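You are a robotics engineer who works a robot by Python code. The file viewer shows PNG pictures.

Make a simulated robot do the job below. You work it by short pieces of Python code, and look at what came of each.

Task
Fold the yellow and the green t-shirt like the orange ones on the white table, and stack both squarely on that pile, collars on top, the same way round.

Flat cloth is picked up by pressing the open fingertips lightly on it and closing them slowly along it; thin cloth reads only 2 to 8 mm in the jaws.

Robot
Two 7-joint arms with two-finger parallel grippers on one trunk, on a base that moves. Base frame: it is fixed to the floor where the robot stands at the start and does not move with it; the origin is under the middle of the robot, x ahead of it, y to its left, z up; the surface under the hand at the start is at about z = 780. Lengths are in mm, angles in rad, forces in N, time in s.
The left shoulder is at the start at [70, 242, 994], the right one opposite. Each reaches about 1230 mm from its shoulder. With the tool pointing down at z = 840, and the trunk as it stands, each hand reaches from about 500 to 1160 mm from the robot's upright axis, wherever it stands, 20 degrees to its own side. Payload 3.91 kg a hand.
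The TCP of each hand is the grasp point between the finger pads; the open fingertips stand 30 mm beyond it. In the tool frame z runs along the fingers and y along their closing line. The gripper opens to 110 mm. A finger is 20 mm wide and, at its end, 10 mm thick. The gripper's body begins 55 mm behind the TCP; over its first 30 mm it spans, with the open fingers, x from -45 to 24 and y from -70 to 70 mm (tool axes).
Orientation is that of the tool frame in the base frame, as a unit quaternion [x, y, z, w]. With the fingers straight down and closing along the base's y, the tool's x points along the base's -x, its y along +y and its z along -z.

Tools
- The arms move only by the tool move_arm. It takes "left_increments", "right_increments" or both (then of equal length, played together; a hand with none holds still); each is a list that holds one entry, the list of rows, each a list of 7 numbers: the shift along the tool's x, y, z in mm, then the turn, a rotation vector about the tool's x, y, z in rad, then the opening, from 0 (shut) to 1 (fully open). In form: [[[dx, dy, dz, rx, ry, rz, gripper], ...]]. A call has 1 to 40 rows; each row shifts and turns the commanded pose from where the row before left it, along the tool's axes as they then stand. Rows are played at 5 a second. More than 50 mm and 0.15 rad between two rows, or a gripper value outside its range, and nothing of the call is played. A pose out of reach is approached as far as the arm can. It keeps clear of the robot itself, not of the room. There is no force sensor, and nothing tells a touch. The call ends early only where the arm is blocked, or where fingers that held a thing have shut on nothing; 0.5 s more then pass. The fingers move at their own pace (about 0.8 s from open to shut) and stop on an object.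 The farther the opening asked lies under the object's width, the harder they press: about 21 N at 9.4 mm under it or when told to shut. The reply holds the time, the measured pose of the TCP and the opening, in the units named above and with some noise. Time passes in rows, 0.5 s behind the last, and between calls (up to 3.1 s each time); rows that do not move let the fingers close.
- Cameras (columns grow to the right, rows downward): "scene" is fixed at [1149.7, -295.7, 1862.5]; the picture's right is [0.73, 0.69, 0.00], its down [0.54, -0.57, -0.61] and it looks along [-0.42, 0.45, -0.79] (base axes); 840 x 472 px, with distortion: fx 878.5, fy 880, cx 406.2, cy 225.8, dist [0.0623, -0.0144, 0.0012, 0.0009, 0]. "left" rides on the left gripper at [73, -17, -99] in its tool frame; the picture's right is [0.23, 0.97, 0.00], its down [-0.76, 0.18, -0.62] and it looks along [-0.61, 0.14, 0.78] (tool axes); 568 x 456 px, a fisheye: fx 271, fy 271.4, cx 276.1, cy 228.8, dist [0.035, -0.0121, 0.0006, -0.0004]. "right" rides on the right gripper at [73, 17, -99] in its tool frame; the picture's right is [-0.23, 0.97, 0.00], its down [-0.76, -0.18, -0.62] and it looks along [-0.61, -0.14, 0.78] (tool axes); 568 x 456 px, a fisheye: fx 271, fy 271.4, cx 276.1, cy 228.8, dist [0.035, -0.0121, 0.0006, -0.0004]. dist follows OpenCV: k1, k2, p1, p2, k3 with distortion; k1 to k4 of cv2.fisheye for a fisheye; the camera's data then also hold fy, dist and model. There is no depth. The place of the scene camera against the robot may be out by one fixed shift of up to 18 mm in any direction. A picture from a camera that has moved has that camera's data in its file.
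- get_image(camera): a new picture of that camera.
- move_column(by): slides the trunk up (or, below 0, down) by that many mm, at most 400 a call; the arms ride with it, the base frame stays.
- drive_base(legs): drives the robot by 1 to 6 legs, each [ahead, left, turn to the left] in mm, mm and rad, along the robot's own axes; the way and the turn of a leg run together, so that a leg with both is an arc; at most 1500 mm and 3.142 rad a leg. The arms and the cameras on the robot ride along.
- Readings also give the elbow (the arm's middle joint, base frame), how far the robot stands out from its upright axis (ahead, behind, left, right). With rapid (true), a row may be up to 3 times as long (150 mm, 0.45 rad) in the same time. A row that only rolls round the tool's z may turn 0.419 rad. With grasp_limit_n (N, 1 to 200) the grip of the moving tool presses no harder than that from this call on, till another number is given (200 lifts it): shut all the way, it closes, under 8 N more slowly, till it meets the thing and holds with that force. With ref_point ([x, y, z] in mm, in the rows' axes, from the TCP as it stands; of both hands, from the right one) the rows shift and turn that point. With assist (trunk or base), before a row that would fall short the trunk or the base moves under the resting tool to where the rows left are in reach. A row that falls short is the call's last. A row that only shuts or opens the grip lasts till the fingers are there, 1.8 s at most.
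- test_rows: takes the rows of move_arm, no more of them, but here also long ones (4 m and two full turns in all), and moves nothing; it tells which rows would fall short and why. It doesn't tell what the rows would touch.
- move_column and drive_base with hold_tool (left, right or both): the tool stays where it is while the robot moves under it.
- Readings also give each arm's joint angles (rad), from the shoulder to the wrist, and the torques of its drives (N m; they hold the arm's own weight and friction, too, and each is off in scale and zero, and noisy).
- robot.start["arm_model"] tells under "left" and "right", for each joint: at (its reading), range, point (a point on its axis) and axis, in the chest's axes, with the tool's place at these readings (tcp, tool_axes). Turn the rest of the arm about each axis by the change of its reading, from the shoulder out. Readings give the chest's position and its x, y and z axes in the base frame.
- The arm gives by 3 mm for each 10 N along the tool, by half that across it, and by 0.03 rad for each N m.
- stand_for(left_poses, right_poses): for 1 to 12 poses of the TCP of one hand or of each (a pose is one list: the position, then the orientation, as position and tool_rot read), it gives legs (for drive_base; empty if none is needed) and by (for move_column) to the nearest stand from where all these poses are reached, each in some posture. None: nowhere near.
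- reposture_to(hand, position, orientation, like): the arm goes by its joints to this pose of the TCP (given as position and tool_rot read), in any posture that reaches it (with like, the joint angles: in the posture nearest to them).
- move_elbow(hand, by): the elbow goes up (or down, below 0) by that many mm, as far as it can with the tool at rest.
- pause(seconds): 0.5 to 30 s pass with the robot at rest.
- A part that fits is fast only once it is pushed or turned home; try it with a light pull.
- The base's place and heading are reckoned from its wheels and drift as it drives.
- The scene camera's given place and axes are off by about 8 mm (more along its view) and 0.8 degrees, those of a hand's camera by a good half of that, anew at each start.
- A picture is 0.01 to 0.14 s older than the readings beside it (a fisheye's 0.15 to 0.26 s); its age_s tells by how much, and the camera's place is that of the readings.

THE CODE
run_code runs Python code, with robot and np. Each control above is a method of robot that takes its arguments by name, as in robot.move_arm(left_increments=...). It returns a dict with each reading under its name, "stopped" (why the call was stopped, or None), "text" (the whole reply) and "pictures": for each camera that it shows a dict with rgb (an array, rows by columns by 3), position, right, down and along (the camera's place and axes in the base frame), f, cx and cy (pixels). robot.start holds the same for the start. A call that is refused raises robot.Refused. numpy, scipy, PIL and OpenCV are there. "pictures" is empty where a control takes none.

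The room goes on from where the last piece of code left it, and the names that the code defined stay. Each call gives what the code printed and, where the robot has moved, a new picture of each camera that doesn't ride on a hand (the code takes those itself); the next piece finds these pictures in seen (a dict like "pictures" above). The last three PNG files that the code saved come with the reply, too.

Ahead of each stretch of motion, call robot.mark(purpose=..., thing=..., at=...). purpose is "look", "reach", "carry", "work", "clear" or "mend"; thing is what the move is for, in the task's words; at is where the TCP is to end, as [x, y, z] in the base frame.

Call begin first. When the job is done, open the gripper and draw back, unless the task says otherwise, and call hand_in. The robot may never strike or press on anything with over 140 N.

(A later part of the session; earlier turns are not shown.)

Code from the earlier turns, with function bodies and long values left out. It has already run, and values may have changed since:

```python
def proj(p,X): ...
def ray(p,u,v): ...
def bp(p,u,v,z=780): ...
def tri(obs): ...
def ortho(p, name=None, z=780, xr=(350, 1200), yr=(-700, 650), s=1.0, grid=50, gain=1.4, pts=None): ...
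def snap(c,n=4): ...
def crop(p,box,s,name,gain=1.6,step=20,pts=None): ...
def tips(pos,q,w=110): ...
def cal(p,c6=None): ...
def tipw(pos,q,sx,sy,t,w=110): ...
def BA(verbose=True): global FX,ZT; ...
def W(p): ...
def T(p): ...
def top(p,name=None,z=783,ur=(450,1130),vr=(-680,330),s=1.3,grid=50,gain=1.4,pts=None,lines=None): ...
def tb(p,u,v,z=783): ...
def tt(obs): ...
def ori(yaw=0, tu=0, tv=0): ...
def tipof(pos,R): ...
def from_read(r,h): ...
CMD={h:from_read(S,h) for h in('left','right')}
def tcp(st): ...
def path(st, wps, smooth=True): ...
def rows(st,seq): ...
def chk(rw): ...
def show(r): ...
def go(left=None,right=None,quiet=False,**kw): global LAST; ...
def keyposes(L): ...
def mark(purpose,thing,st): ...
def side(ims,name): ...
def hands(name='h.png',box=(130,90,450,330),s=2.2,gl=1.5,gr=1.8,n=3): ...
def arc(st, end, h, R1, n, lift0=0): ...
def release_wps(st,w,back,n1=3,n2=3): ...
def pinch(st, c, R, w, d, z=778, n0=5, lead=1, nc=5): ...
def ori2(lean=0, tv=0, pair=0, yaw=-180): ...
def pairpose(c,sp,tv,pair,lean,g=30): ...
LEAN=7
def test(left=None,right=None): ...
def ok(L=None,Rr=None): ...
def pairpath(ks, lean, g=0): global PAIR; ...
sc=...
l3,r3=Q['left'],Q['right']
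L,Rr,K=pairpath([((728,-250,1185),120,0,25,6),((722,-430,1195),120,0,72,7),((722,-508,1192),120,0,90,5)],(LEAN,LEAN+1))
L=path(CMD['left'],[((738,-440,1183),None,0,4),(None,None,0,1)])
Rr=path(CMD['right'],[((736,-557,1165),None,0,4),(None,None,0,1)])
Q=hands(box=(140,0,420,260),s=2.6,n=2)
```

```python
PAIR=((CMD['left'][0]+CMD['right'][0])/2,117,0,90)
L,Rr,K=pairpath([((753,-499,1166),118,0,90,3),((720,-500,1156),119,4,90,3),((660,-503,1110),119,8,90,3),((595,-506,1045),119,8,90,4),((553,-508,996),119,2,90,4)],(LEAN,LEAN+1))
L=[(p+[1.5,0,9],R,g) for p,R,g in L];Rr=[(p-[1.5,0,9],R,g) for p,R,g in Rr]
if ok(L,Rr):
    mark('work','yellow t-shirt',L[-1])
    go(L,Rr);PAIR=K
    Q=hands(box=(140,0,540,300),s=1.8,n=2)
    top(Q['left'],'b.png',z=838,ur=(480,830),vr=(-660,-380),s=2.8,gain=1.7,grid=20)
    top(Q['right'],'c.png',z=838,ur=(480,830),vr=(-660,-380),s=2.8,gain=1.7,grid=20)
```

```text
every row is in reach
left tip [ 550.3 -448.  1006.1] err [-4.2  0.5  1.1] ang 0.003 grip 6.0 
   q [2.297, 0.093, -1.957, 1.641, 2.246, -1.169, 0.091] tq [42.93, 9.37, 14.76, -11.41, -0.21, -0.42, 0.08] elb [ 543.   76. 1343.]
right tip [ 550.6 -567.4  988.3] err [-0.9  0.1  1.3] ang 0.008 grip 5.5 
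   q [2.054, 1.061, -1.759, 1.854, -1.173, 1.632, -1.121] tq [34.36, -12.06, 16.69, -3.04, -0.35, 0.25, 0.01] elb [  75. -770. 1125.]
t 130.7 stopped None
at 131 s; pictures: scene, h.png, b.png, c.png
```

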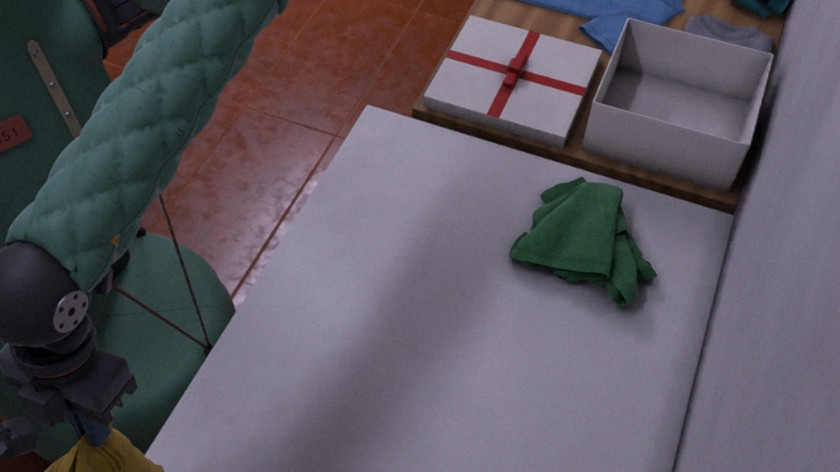

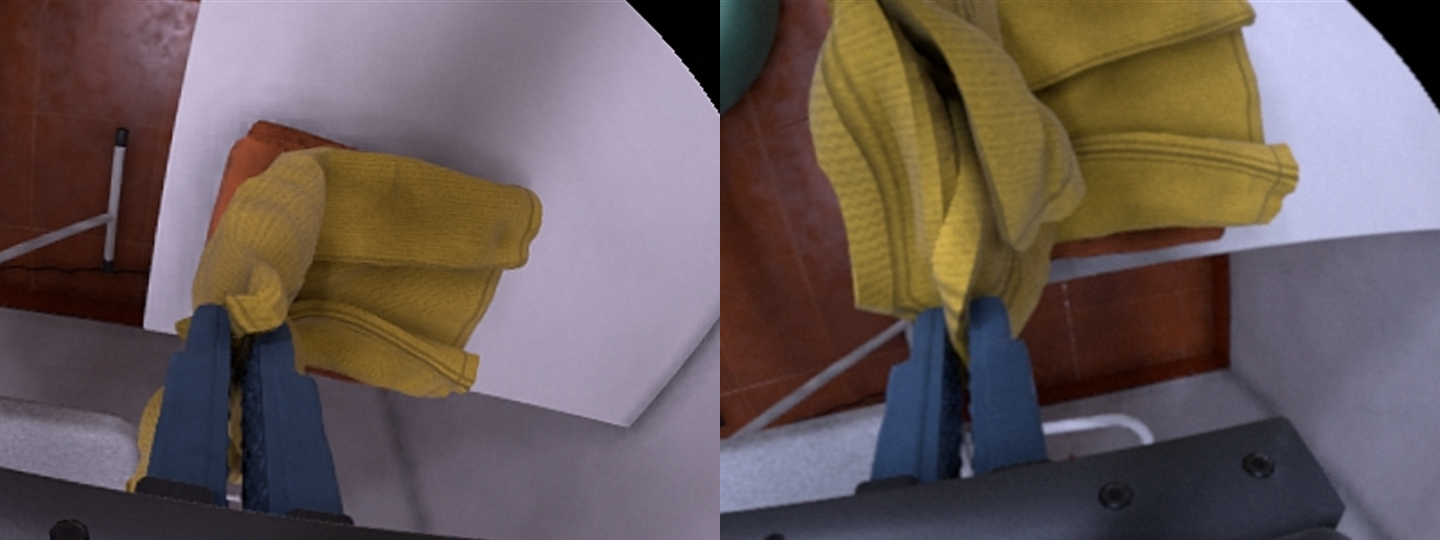

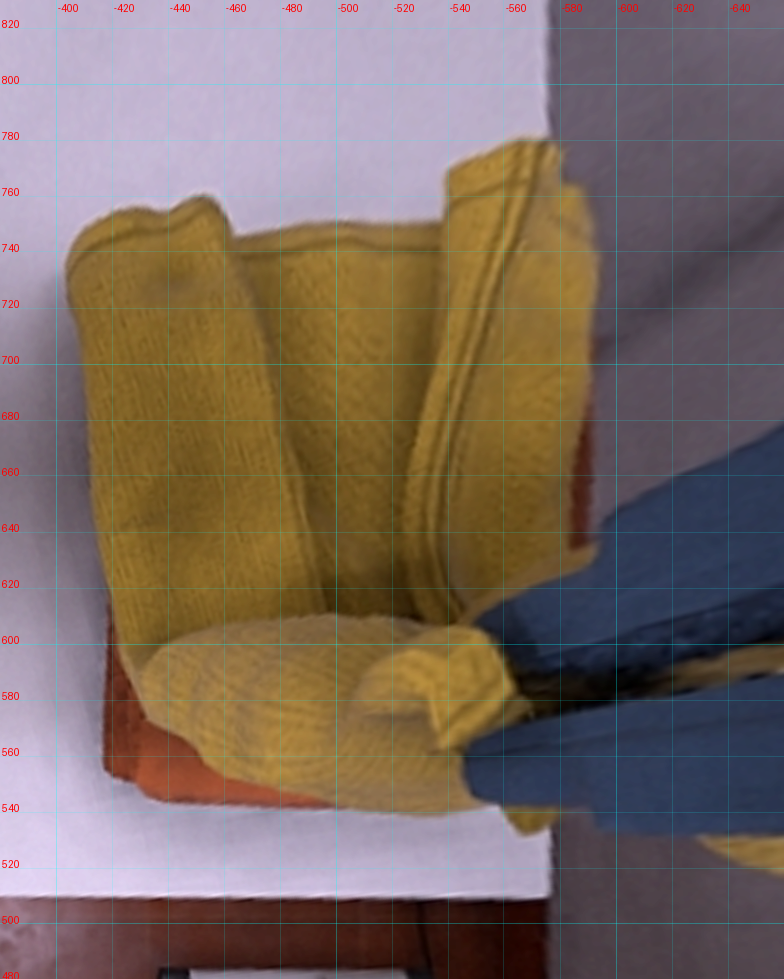

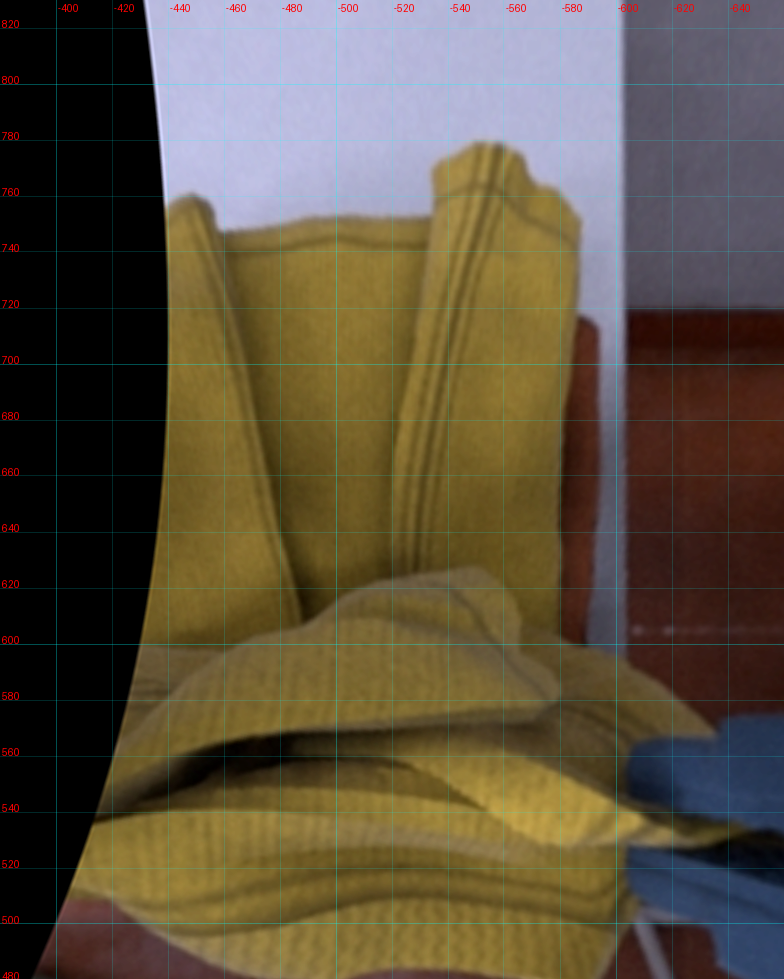

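```python
def shift(d,n,dl=(0,0,0),dr=(0,0,0)):
    return path(CMD['left'],[(CMD['left'][0]+d+dl,None,None,n)]),path(CMD['right'],[(CMD['right'][0]+d+dr,None,None,n)])
L,Rr=shift(np.array([2,-16,62.]),5)
go(L,Rr)
Q=hands(box=(140,0,540,300),s=1.8,n=2)
side([top(Q[h],None,z=835,ur=(480,830),vr=(-640,-380),s=2.6,gain=1.7,grid=20) for h in('left','right')],'b.png')
```

```text
left tip [ 552.3 -464.8 1068. ] err [-4.2 -0.3  1. ] ang 0.003 grip 6.0 
   q [2.318, 0.073, -1.902, 1.538, 2.286, -1.272, 0.054] tq [42.35, 11.01, 14.31, -11.63, -0.31, -0.19, 0.04] elb [ 532.   68. 1353.]
right tip [ 551.4 -583.1 1050.6] err [-2.1  0.4  1.6] ang 0.005 grip 5.5 
   q [2.107, 1.038, -1.728, 1.775, -1.129, 1.719, -1.148] tq [34.29, -15.23, 15.01, -5.91, -0.26, 0.21, -0.27] elb [  78. -763. 1145.]
t 132.8 stopped None
at 133 s; pictures: scene, h.png, b.png
```

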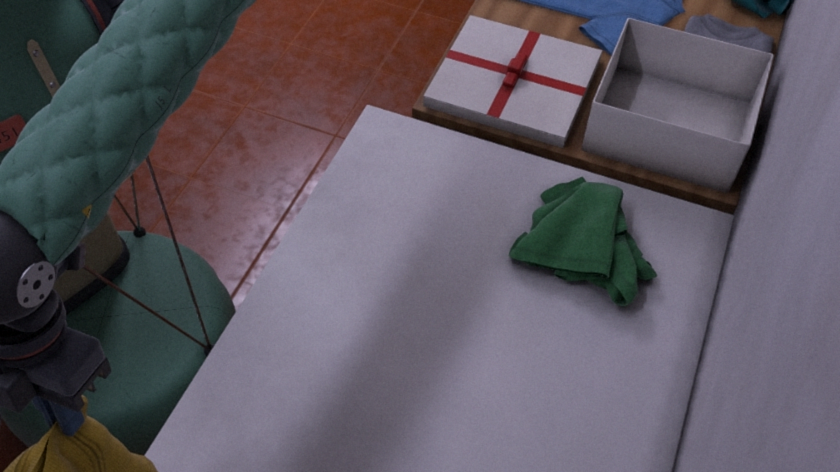

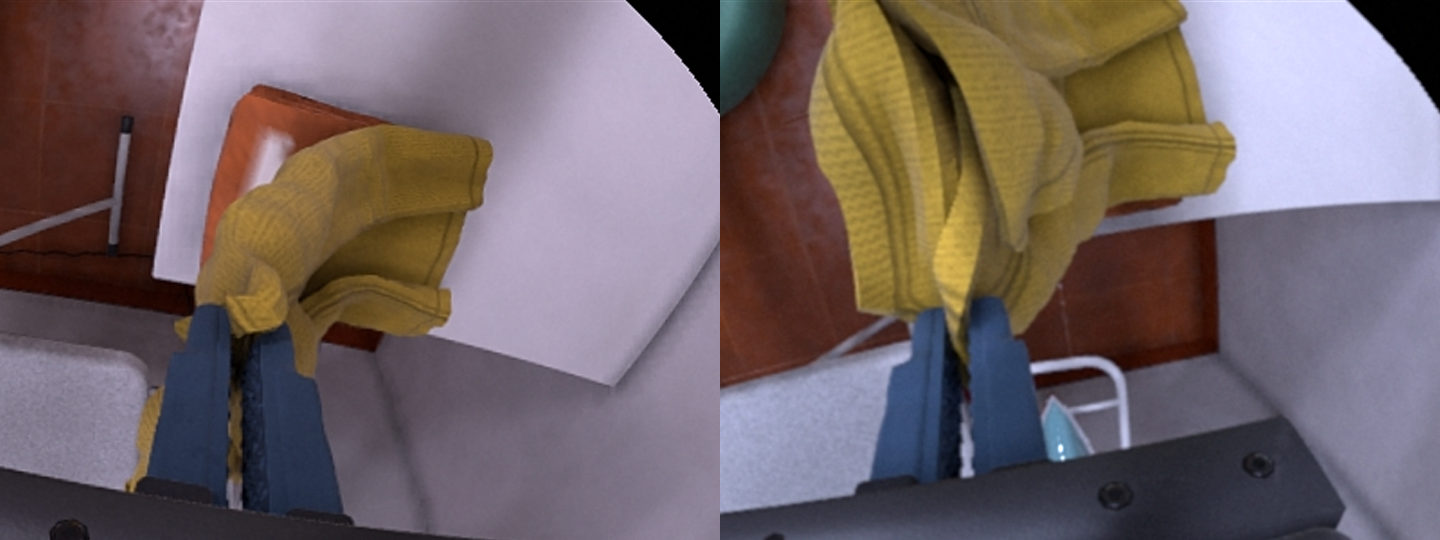

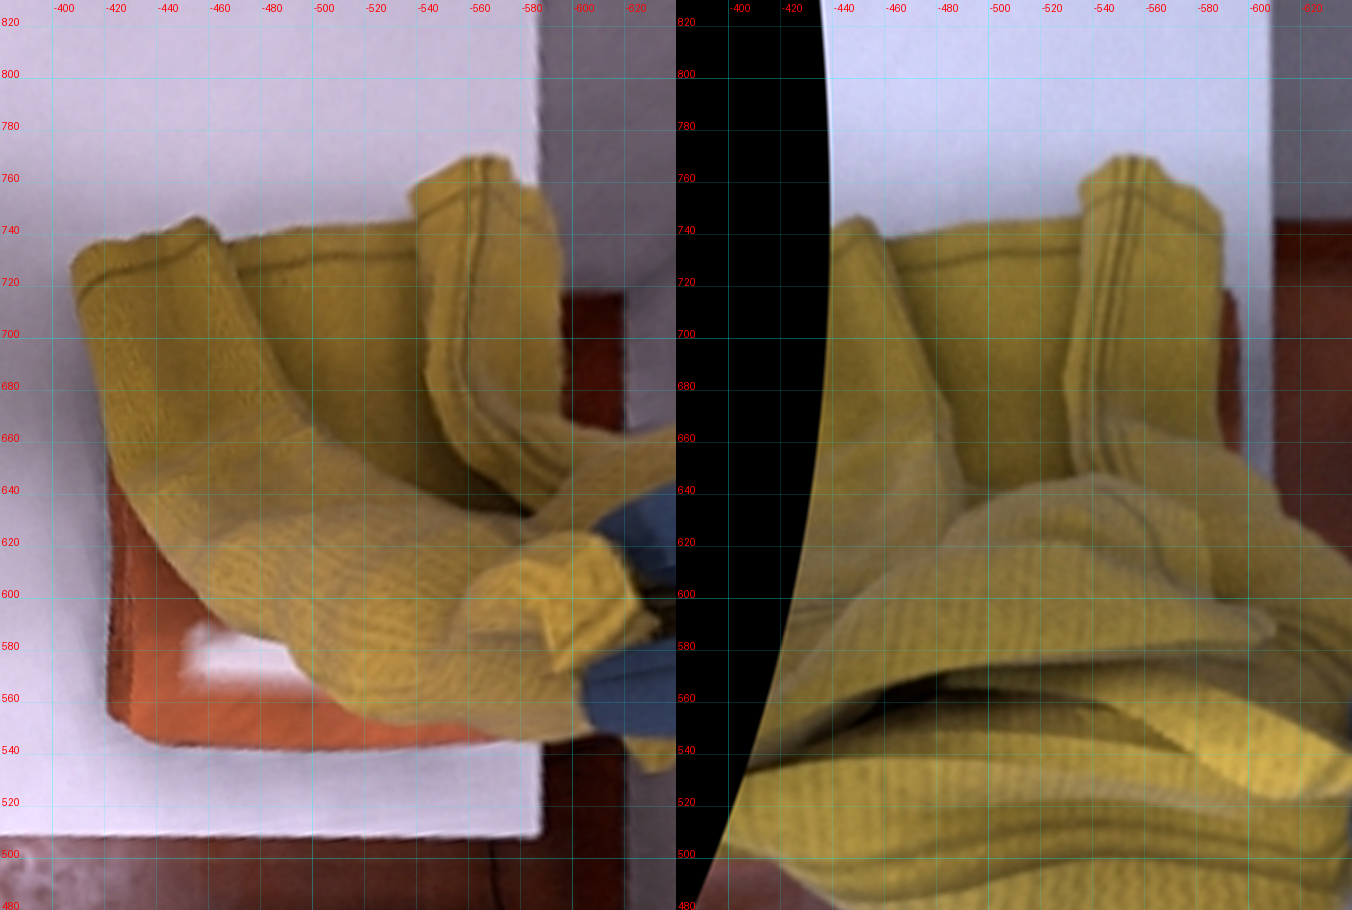

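```python
L,Rr=shift(np.array([0,-6,33.]),4,(0,0,-4),(0,0,4))
go(L,Rr)
Q=hands(box=(140,0,540,300),s=1.8,n=2)
side([top(Q[h],None,z=835,ur=(480,830),vr=(-640,-380),s=2.6,gain=1.7,grid=20) for h in('left','right')],'b.png')
```

```text
left tip [ 552.3 -470.  1097.2] err [-4.2  0.5  1.2] ang 0.003 grip 6.0 
   q [2.335, 0.063, -1.885, 1.492, 2.311, -1.314, 0.033] tq [42.37, 11.1, 14.24, -11.24, -0.36, -0.25, 0.09] elb [ 524.   66. 1360.]
right tip [ 551.8 -589.3 1087.3] err [-1.7  0.2  1.3] ang 0.005 grip 5.5 
   q [2.131, 1.019, -1.702, 1.726, -1.108, 1.773, -1.161] tq [34.47, -16.05, 15.74, -5.81, -0.24, 0.12, -0.04] elb [  83. -759. 1156.]
t 134.7 stopped None
at 135 s; pictures: scene, h.png, b.png
```

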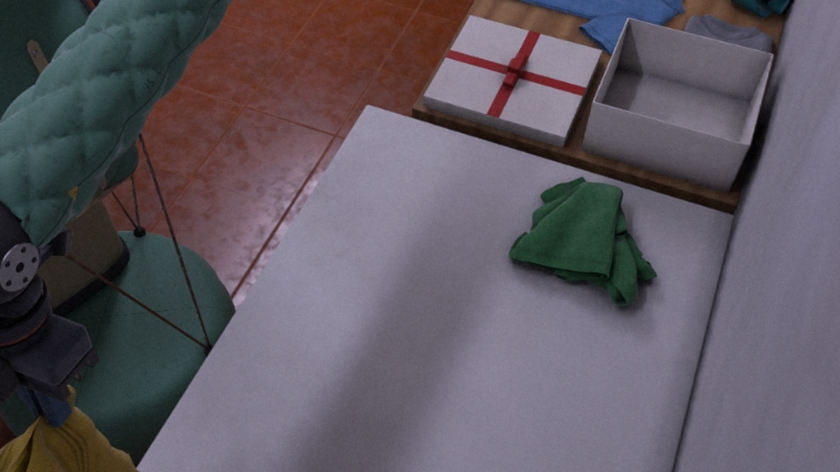

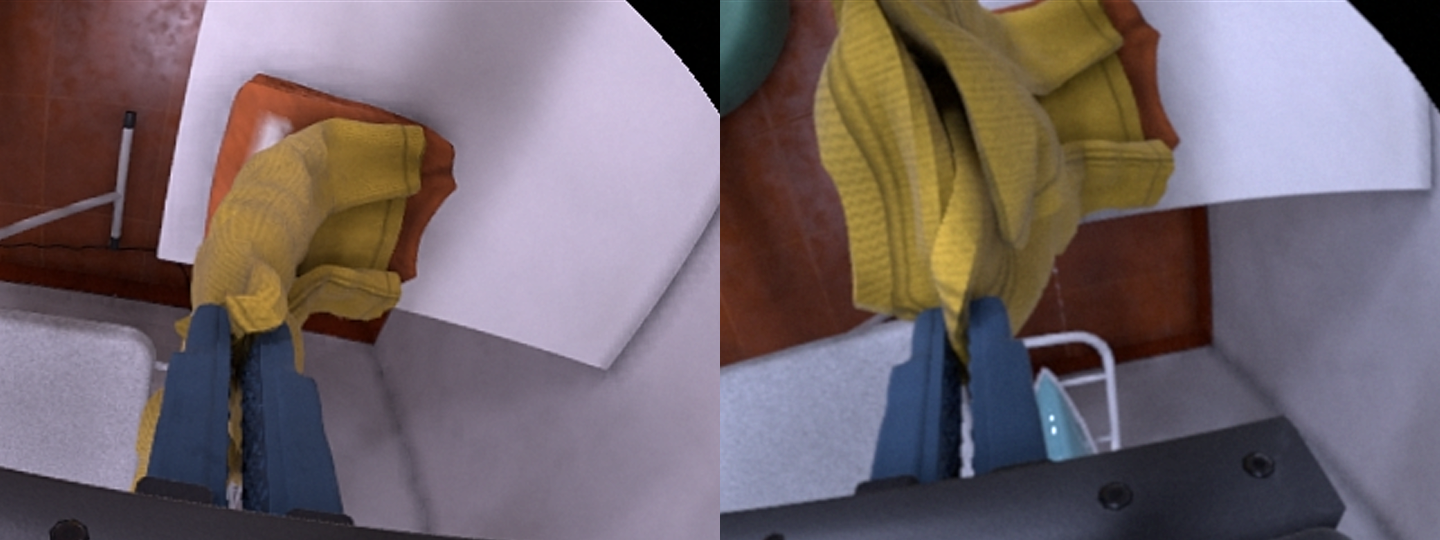

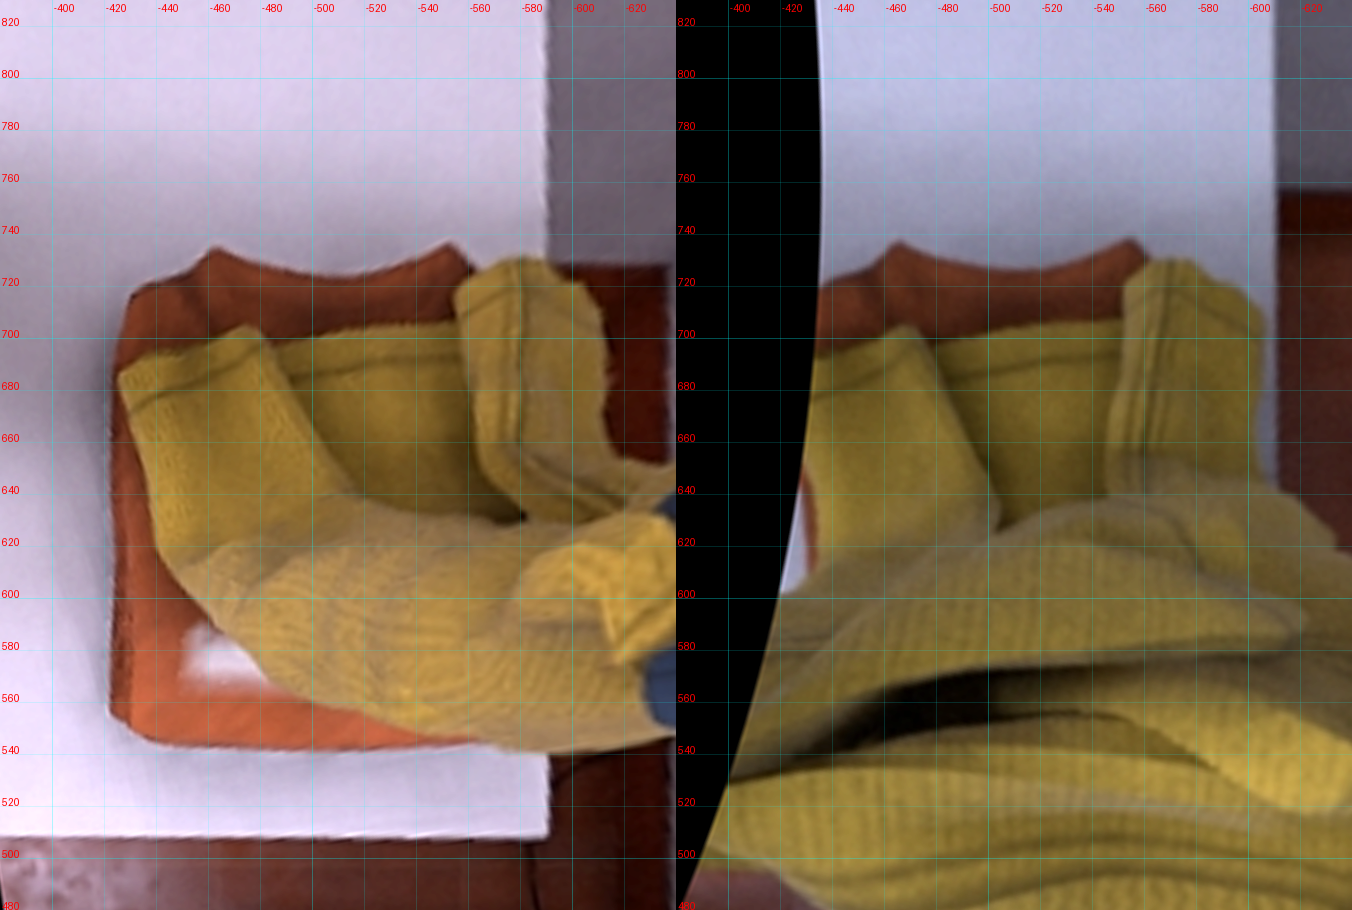

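```python
PAIR=((CMD['left'][0]+CMD['right'][0])/2,119,2,90)
L,Rr,K=pairpath([((650,-515,1145),119,0,90,4),((712,-506,1172),119,0,90,3),((720,-505,1168),119,0,90,2),((688,-506,1152),119,4,90,3),((635,-507,1108),119,8,90,3),((582,-508,1052),119,8,90,3),((554,-508,1008),119,2,90,3)],(LEAN,LEAN+1))
L=[(p+[1.5,0,5],R,g) for p,R,g in L];Rr=[(p-[1.5,0,5],R,g) for p,R,g in Rr]
if ok(L,Rr):
    robot.mark(purpose='mend',thing='yellow t-shirt',at=[float(x) for x in tcp(L[-1])])
    go(L,Rr);PAIR=K
    Q=hands(box=(140,0,540,300),s=1.8,n=2)
    side([top(Q[h],None,z=835,ur=(480,830),vr=(-640,-380),s=2.6,gain=1.7,grid=20) for h in('left','right')],'b.png')
```

```text
every row is in reach
left tip [ 551.6 -447.7 1014.3] err [-3.9  0.8  1.3] ang 0.008 grip 6.0 
   q [2.3, 0.094, -1.946, 1.634, 2.243, -1.189, 0.087] tq [43.41, 9.6, 15.01, -10.89, -0.23, -0.38, 0.15] elb [ 543.   77. 1344.]
right tip [ 550.7 -567.2 1004. ] err [-1.8  0.3  1. ] ang 0.008 grip 5.5 
   q [2.061, 1.056, -1.74, 1.845, -1.168, 1.655, -1.119] tq [34.79, -13.24, 15.31, -5.02, -0.32, 0.11, -0.3] elb [  77. -768. 1128.]
t 139.6 stopped None
at 140 s; pictures: scene, h.png, b.png
```

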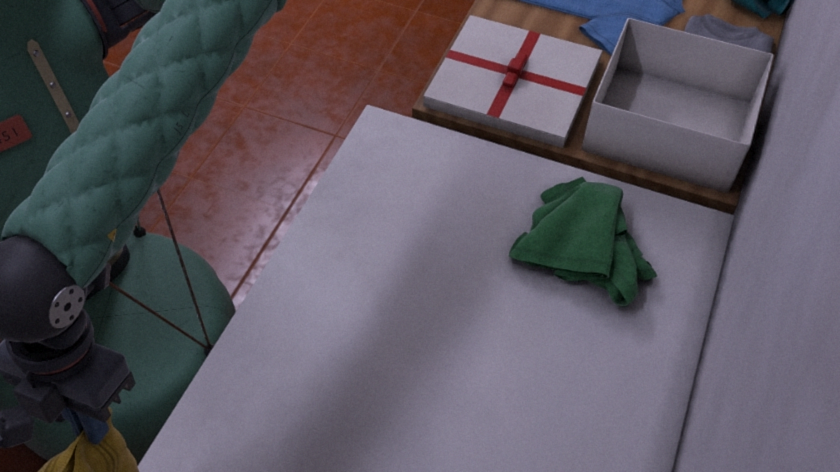

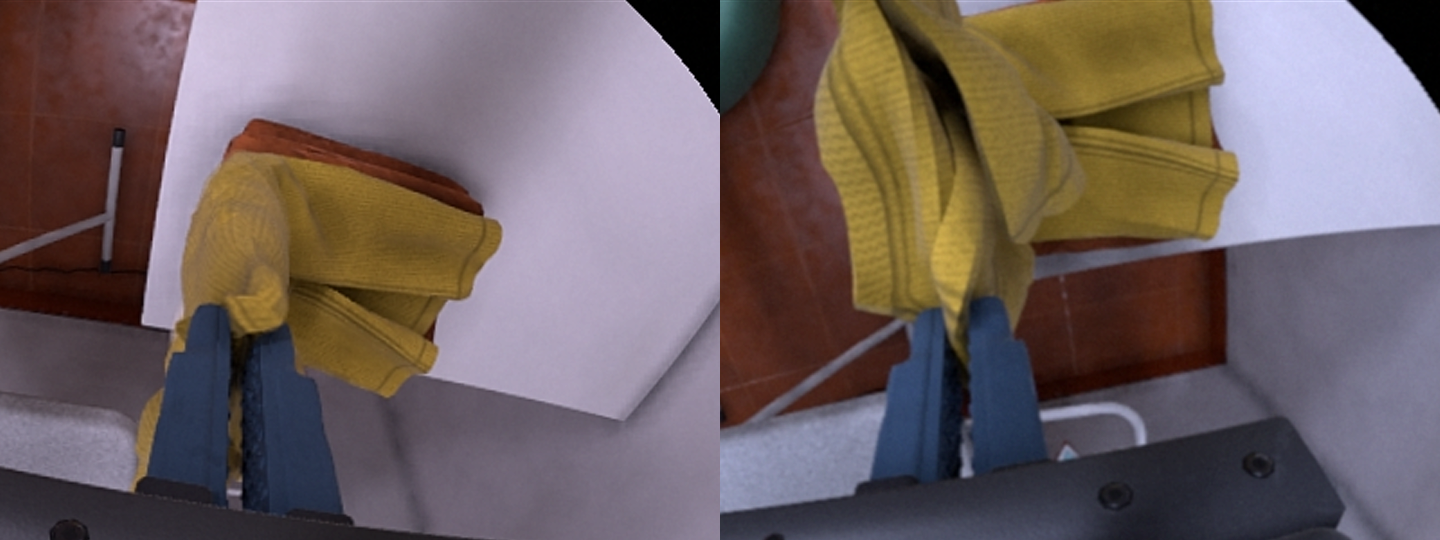

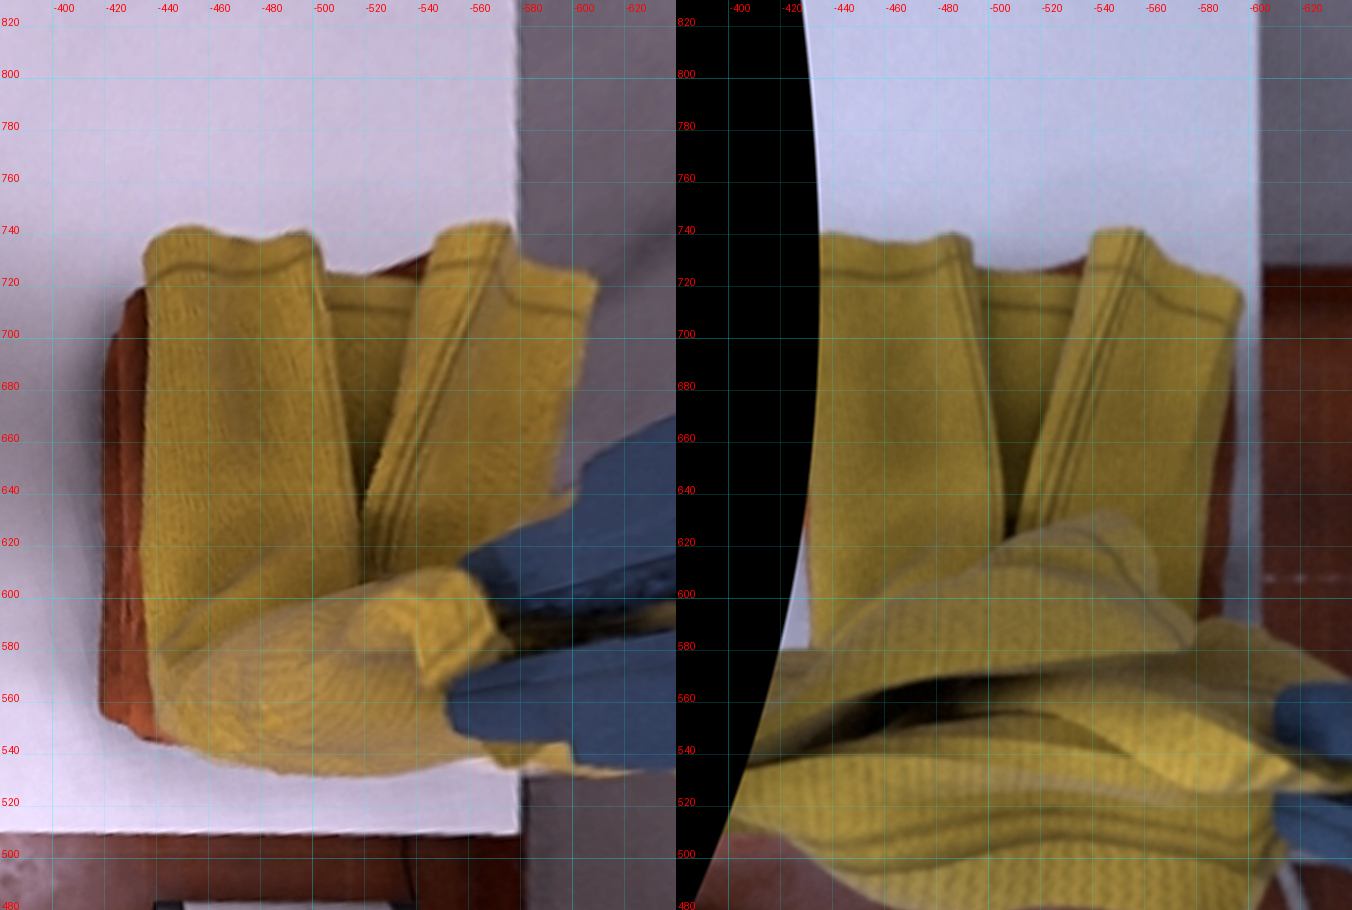

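```python
L,Rr,K=pairpath([((575,-508,988),119,-6,90,2),((620,-508,960),119,-18,90,3),((666,-508,912),119,-32,90,3),((686,-508,876),119,-39,90,2),((690,-508,861),119,-42,90,2)],(LEAN,LEAN+1))
n=len(L)
def sk(i): a=(i+1)/n*np.pi/2; return np.array([1.5+4*np.sin(a),0,5*np.cos(a)])
L=[(p+sk(i),R,g) for i,(p,R,g) in enumerate(L)];Rr=[(p-sk(i)+[2*(i+1)/n,0,0],R,g) for i,(p,R,g) in enumerate(Rr)]
if ok(L,Rr):
    mark('work','yellow t-shirt',L[-1])
    go(L,Rr);PAIR=K
    Q=hands(box=(40,0,440,330),s=1.8,n=2)
    side([top(Q[h],None,z=855,ur=(480,830),vr=(-640,-380),s=2.6,gain=1.7,grid=20) for h in('left','right')],'b.png')
```

```text
every row is in reach
left tip [ 692.8 -448.3  861.8] err [-2.7  0.2  0.8] ang 0.005 grip 5.9 
   q [1.719, 0.141, -1.749, 1.126, 2.499, -1.56, -0.251] tq [58.16, 0.68, 16.88, -3.18, 0.22, -0.41, 0.13] elb [ 666.   58. 1068.]
right tip [ 685.6 -566.2  862.3] err [-0.9  1.3  1.3] ang 0.006 grip 5.3 
   q [1.937, 0.513, -2.192, 1.185, -0.834, 1.997, -1.332] tq [55.04, -3.46, 12.02, -6.68, -0.28, 0.72, -0.23] elb [ 333. -635. 1148.]
t 143.3 stopped None
at 144 s; pictures: scene, h.png, b.png
```

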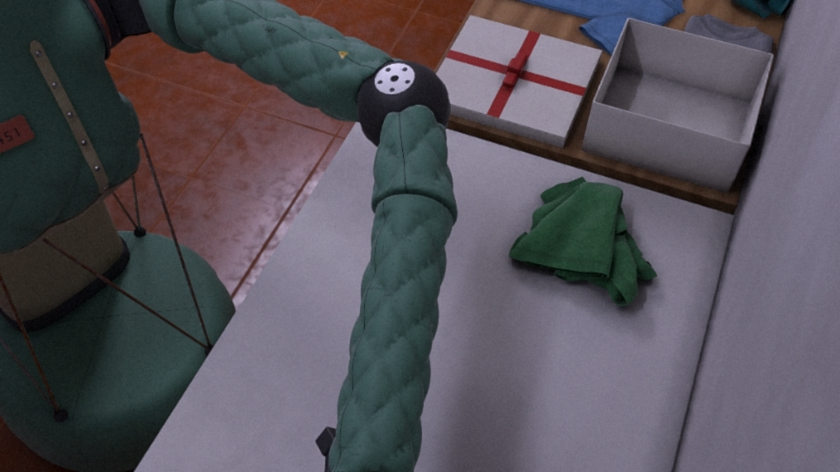

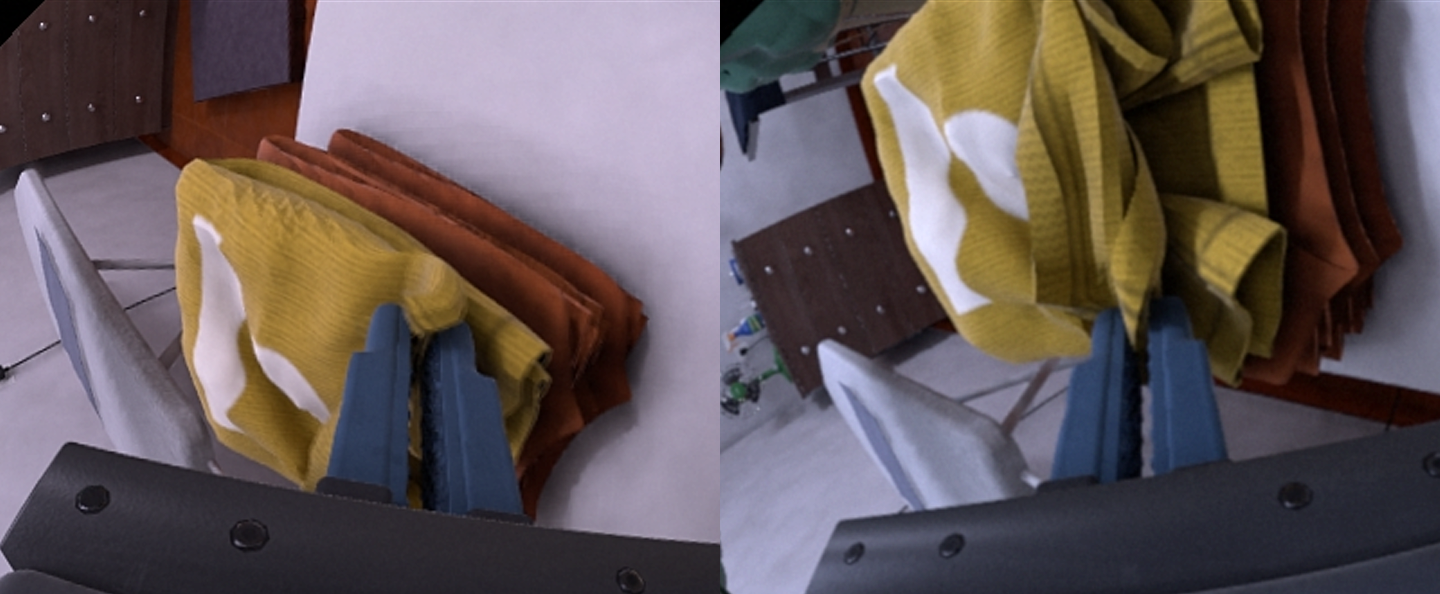

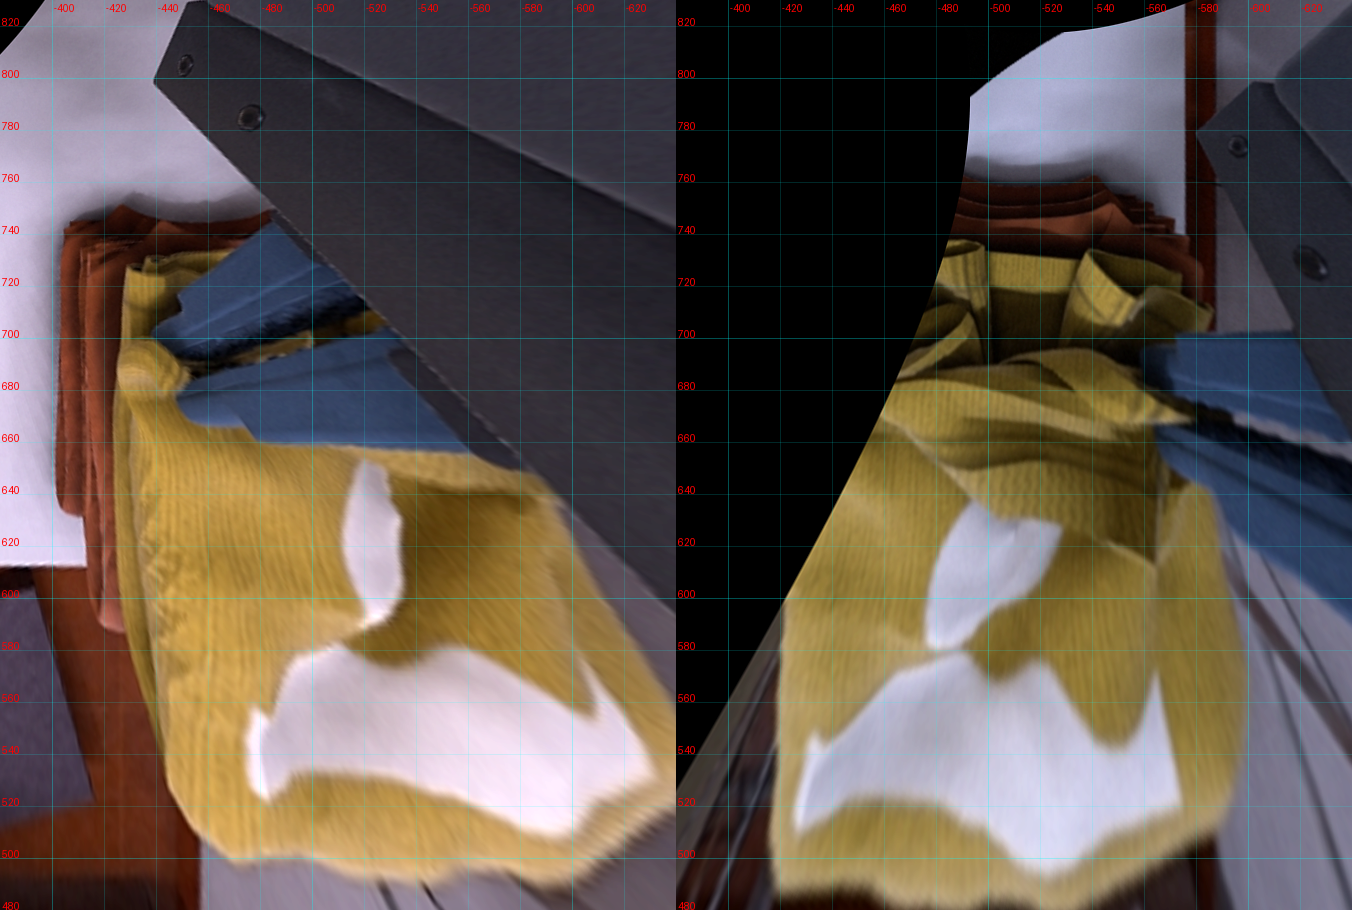

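```python
l4,r4=Q['left'],Q['right']
crop(l4,(120,50,420,320),4,'a.png',step=20,gain=1.6);crop(r4,(100,0,400,260),4,'b.png',step=20,gain=1.8)
print(tt([(l4,149.4,121),(r4,126.7,42.8)]))
print(tt([(l4,40+225/1.8,430/1.8),(r4,40+(960-720)/1.8,312/1.8)]))
print(tt([(l4,40+254/1.8,345/1.8),(r4,40+(944-720)/1.8,125/1.8)]))
```

```text
(array([ 586.8, -448.9,  881.1]), array([0.1, 0.1]))
(array([ 606.6, -554.8,  884.7]), array([1.4, 1.4]))
(array([ 630.4, -485.6,  878.9]), array([0.3, 0.3]))
at 144 s; pictures: a.png, b.png
```

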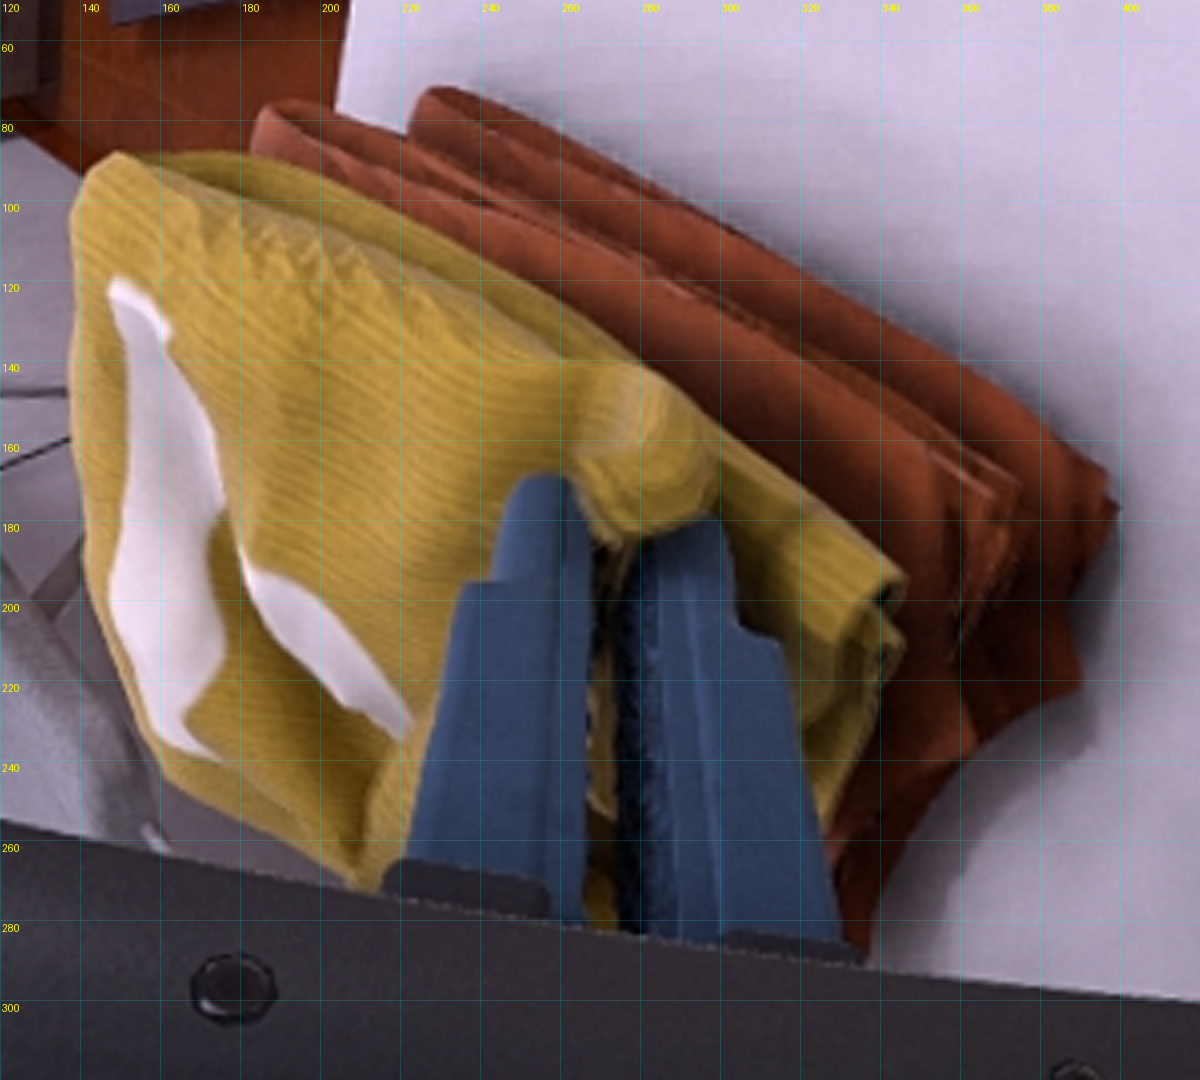

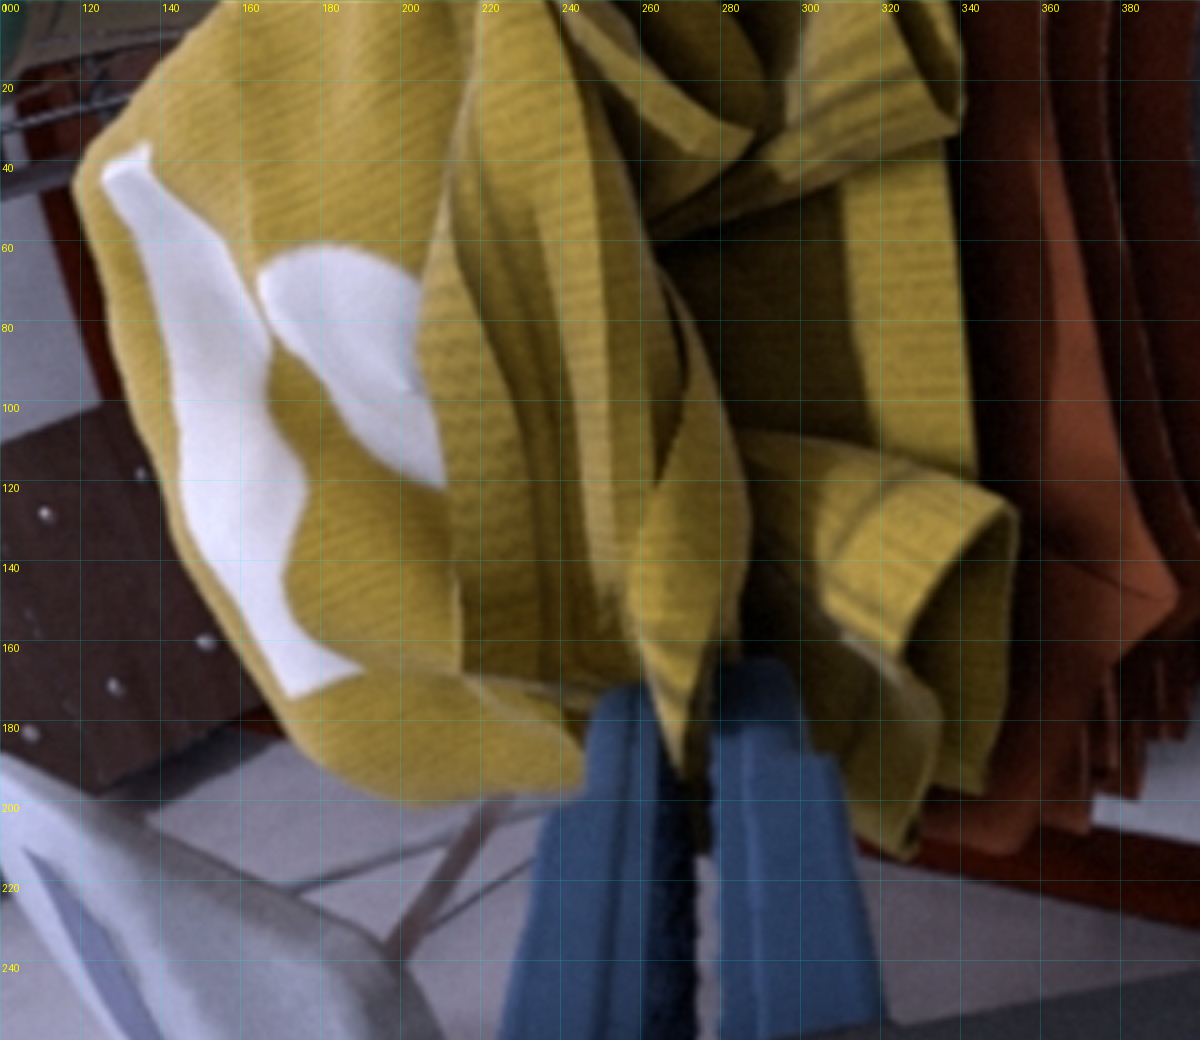

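```python
def o90(h,tv): return ori2(LEAN if h=='left' else -LEAN-1,tv,90)
L=path(CMD['left'],[((680,-444,868),o90('left',-38),0,3),((677,-444,860),o90('left',-34),0,2)])
Rr=path(CMD['right'],[((664,-573,868),o90('right',-38),0,3),((661,-573,860),o90('right',-34),0,2)])
def open_low(st,h,tv,w,w0=6,n=3):
    # open about the still lower (forward) finger while the lean eases
    y0=st[1].apply([0,1,0]);y0=y0 if y0[2]<0 else -y0
    f=st[0]+y0*w0/2;R=o90(h,tv);y1=R.apply([0,1,0]);y1=y1 if y1[2]<0 else -y1
    return path((st[0],st[1],w0),[(f-y1*w/2,R,w,n)],smooth=False)
L+=open_low(L[-1],'left',-22,40);Rr+=open_low(Rr[-1],'right',-22,40)
if ok(L,Rr):
    robot.mark(purpose='clear',thing='yellow t-shirt',at=[float(x) for x in tcp(L[-1])])
    go(L,Rr)
    Q={c:snap(c,2) for c in['left','right']}
    crop(Q['left'],(120,50,420,320),4,'a.png',step=0,gain=1.6);crop(Q['right'],(100,0,400,260),4,'b.png',step=0,gain=1.8)
```

```text
every row is in reach
left tip [ 656.8 -444.3  866.6] err [-4.1 -0.3  0.8] ang 0.001 grip 40.0 
   q [1.859, 0.176, -1.824, 1.384, 2.278, -1.344, -0.122] tq [54.28, 2.4, 18.61, -5.55, 0.08, -0.24, 0.13] elb [ 657.   81. 1137.]
right tip [ 643.6 -572.3  866.7] err [-1.3  0.7  0.9] ang 0.005 grip 39.6 
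   q [2.046, 0.719, -2.15, 1.492, -0.958, 1.686, -1.274] tq [46.8, -9.44, 14.47, -5.84, -0.11, 0.59, -0.09] elb [ 233. -698. 1170.]
t 146.9 stopped None
at 147 s; pictures: scene, a.png, b.png
```

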